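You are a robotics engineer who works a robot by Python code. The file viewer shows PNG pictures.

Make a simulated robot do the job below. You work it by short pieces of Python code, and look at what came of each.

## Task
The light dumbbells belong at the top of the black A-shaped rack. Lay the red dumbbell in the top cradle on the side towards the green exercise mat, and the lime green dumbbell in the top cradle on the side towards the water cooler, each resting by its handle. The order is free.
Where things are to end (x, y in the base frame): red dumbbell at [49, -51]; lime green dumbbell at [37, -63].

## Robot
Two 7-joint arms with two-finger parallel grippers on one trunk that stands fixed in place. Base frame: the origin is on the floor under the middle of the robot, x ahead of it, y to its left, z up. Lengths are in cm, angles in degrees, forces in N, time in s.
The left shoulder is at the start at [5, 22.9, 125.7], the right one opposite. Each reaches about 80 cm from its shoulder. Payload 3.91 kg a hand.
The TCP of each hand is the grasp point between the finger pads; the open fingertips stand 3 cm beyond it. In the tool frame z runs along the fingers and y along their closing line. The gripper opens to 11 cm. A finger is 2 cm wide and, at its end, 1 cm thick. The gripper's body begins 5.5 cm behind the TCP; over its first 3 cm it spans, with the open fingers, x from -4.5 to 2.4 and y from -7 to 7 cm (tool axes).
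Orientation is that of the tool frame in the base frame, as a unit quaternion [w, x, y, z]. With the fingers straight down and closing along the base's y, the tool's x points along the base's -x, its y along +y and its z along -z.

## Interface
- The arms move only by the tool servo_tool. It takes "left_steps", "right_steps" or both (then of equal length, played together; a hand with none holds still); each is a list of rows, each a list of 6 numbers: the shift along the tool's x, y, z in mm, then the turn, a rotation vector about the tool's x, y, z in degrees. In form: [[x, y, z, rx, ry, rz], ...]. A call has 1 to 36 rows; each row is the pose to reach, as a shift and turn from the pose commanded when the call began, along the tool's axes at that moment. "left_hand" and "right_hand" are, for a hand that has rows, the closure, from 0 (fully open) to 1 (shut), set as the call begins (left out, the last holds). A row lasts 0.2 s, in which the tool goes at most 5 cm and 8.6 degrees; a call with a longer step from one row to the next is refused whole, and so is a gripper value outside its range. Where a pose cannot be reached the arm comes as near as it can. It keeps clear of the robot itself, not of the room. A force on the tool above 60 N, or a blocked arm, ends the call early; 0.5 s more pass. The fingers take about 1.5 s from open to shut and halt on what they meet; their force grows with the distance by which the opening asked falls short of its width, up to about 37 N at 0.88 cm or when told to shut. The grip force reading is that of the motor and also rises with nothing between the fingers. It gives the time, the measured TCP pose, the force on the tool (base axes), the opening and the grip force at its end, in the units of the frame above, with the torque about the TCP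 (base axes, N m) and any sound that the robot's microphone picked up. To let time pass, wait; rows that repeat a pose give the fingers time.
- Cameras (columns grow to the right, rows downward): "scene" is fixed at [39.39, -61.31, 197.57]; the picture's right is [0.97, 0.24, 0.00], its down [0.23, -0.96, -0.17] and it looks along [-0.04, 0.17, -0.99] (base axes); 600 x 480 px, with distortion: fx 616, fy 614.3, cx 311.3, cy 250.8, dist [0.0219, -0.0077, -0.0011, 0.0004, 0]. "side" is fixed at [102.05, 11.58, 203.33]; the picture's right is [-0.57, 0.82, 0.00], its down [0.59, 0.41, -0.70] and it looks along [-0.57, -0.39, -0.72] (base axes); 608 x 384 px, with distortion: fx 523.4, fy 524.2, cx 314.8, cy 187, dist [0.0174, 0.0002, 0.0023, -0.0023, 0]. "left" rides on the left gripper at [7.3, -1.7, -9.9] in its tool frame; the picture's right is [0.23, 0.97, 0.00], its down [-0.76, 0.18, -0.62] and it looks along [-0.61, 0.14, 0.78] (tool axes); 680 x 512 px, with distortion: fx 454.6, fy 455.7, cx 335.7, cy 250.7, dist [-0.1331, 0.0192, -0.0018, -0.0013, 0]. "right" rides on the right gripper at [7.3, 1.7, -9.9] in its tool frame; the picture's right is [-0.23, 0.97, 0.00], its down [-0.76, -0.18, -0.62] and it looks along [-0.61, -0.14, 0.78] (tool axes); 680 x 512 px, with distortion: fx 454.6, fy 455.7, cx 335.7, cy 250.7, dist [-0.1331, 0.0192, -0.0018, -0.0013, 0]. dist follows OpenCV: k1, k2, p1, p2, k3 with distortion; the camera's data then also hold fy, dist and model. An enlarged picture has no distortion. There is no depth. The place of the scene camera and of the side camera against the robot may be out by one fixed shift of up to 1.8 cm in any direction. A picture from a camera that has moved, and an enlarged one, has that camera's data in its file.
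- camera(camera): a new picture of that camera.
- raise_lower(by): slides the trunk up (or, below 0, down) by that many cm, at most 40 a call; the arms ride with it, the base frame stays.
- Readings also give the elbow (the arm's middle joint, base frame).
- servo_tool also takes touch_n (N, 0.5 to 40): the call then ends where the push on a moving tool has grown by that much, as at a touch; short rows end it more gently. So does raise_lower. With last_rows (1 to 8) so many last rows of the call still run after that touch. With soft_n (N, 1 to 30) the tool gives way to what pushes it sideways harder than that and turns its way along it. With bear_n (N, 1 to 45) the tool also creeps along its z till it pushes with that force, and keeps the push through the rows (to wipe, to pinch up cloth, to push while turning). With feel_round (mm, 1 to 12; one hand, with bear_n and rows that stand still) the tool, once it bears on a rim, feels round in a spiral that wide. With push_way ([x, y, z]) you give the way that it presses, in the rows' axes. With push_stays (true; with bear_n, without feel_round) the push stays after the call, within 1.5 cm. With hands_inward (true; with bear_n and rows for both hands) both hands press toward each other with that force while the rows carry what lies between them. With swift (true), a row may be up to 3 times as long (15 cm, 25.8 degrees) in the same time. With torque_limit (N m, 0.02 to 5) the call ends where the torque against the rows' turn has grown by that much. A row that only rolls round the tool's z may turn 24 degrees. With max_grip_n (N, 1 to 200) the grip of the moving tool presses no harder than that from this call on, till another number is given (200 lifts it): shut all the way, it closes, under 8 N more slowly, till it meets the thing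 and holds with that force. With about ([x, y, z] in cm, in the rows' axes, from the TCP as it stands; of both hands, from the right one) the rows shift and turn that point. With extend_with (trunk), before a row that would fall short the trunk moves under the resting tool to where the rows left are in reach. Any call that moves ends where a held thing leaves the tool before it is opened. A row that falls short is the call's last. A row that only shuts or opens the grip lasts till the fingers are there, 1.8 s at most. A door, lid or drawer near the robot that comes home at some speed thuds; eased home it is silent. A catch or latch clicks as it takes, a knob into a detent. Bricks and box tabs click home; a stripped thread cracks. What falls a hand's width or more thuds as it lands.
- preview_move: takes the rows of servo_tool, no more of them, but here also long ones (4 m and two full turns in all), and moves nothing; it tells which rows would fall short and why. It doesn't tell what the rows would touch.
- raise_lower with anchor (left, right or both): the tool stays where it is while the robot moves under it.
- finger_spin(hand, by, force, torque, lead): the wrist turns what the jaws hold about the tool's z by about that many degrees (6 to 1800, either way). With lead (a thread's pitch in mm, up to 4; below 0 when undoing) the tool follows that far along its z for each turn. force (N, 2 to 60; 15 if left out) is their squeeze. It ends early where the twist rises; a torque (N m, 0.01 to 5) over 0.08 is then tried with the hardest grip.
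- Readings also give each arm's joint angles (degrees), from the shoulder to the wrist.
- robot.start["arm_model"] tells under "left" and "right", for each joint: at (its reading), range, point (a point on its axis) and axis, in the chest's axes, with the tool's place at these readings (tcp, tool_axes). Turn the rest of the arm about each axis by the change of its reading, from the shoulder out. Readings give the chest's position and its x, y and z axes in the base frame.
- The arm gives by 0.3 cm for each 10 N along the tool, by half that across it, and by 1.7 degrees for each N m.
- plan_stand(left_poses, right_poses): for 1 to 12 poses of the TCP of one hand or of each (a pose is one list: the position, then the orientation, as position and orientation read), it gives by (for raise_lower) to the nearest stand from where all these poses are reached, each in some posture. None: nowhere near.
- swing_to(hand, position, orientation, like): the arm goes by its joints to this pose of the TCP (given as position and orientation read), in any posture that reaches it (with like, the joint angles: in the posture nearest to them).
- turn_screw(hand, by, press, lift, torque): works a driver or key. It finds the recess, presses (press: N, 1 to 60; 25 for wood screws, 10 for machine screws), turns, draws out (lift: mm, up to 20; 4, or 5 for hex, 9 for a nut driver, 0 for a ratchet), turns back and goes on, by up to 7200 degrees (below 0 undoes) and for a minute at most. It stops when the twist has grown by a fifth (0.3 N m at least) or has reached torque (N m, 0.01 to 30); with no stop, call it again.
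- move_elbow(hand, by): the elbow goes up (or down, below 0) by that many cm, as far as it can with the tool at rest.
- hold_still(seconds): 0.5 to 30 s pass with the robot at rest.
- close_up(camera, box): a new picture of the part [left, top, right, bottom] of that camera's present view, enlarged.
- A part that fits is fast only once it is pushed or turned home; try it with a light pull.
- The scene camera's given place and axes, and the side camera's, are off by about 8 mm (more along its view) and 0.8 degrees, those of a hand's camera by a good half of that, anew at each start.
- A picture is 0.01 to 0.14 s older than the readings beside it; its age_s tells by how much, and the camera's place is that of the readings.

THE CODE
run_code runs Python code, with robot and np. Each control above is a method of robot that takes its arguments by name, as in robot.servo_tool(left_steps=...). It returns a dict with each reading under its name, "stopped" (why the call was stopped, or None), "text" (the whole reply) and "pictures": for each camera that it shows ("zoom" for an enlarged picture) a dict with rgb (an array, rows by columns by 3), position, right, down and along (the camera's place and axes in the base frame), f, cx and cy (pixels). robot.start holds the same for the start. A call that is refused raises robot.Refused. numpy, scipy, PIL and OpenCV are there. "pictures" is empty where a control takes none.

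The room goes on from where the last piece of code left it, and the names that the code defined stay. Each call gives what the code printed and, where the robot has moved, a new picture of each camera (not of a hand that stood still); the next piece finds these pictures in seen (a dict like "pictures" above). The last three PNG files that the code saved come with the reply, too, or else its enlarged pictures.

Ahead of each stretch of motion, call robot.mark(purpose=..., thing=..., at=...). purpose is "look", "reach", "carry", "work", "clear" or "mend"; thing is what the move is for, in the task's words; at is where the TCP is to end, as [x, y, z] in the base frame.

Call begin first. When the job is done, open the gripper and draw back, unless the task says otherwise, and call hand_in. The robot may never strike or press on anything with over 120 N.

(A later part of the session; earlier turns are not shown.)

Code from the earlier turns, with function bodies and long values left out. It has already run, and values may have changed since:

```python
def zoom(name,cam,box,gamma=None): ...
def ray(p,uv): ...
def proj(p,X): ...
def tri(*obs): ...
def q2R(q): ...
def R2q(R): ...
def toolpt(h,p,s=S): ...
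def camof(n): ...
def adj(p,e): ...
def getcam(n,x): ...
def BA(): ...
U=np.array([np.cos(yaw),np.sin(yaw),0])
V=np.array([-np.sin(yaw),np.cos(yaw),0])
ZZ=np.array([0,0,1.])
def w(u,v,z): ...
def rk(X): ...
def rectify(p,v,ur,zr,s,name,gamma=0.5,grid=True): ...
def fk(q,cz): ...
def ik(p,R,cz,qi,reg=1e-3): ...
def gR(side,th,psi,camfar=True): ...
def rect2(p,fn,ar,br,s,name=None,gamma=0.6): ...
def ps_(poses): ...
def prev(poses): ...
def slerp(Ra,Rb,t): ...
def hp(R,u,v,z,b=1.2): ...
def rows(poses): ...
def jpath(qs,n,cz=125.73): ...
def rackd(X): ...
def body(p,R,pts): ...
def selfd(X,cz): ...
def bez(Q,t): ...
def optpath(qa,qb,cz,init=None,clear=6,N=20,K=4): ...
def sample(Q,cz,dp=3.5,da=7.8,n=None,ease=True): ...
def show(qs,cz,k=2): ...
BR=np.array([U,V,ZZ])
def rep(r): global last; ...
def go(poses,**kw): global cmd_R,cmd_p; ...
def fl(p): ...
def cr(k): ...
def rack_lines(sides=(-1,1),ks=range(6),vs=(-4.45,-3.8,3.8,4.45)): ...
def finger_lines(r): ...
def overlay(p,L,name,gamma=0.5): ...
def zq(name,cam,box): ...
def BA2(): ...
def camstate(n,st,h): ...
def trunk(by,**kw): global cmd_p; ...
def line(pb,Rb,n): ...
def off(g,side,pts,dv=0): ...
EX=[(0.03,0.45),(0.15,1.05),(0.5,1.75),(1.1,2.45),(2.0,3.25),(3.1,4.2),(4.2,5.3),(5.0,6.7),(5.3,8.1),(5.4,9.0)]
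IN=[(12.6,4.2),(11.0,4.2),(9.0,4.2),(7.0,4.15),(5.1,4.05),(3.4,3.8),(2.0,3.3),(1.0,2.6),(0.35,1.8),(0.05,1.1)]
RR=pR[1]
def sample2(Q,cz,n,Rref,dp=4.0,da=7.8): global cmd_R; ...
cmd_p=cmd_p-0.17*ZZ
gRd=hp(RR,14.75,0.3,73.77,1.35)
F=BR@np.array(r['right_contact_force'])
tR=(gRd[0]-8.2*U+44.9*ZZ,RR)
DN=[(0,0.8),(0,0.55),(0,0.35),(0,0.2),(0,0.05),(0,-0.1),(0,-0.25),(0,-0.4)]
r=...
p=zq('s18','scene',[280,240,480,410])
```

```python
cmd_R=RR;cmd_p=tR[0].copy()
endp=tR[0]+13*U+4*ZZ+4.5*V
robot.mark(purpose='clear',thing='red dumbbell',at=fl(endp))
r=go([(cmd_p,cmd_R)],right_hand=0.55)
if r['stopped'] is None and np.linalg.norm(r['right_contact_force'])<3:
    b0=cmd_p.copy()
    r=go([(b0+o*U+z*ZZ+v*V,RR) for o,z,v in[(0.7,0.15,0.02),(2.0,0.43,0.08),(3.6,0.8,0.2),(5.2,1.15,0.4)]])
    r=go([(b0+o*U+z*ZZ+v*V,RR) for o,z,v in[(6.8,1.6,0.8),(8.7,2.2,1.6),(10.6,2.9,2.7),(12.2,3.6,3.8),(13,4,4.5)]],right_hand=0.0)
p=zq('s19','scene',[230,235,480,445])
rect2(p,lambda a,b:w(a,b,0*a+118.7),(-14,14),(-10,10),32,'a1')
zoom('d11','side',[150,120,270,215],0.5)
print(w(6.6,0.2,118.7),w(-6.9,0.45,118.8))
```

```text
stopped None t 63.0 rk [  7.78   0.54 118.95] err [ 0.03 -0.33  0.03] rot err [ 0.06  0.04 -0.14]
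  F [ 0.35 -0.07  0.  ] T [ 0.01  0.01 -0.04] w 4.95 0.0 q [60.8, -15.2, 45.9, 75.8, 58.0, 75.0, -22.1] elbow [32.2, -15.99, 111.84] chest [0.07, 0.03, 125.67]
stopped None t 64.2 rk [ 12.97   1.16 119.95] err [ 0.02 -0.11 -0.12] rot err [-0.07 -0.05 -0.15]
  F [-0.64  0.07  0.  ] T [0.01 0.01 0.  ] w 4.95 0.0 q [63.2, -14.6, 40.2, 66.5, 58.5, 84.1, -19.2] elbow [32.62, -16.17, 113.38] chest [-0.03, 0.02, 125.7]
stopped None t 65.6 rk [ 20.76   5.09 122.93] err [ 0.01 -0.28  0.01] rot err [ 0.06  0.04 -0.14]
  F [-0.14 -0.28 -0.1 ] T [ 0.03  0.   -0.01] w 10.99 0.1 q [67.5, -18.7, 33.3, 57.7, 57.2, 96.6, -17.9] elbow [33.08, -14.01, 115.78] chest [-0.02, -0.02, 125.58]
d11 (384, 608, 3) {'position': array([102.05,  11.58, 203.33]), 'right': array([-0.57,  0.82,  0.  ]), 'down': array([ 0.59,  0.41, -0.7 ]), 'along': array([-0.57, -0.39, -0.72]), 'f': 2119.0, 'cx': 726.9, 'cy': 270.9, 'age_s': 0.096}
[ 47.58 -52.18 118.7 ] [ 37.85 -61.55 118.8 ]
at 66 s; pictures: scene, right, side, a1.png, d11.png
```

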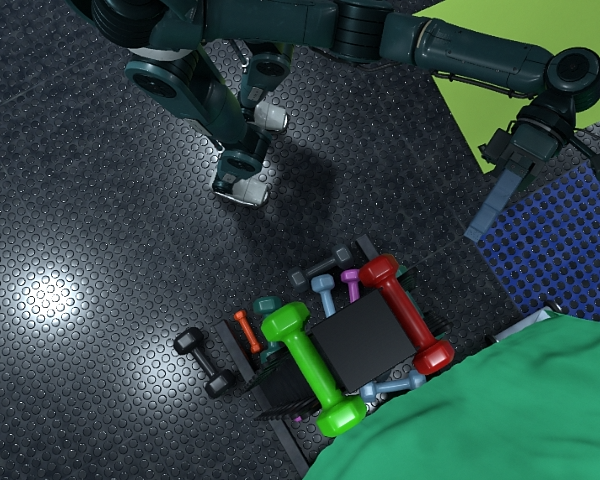

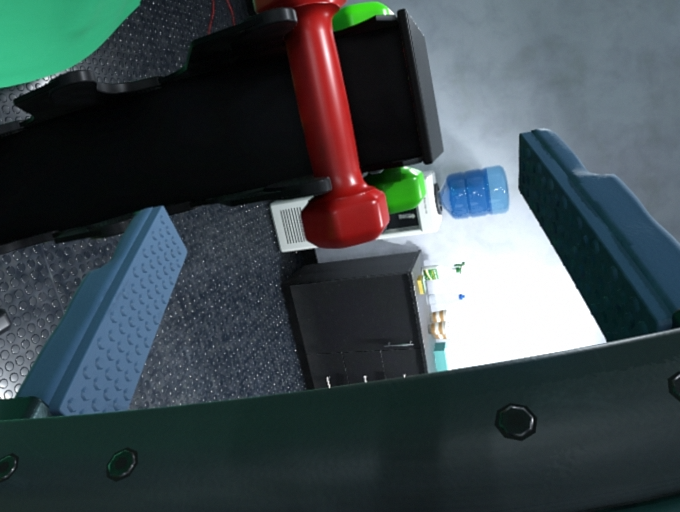

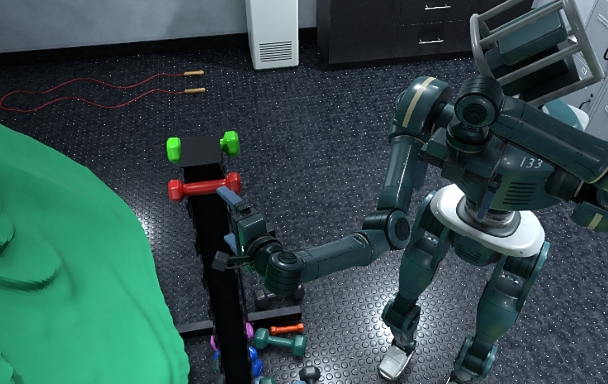

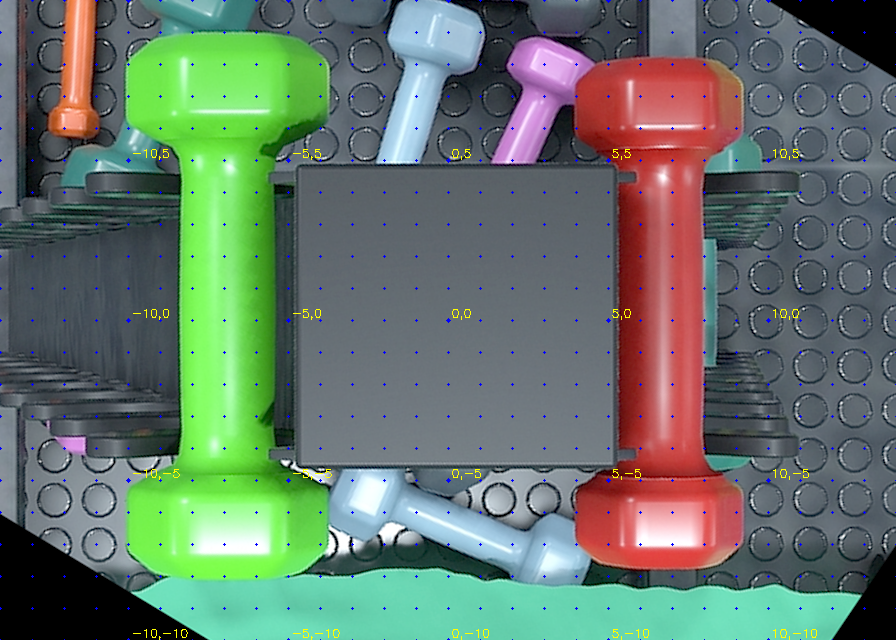

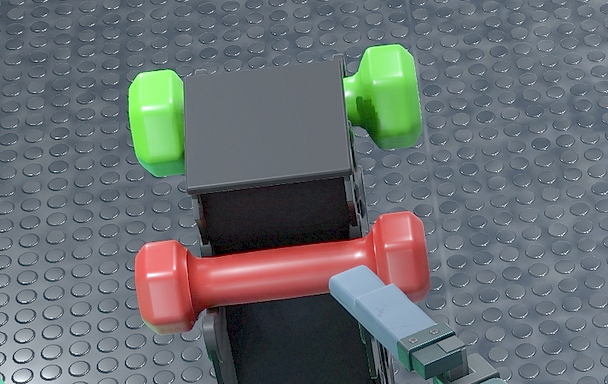

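Request:
hand_in()

```text
Handed in.
```

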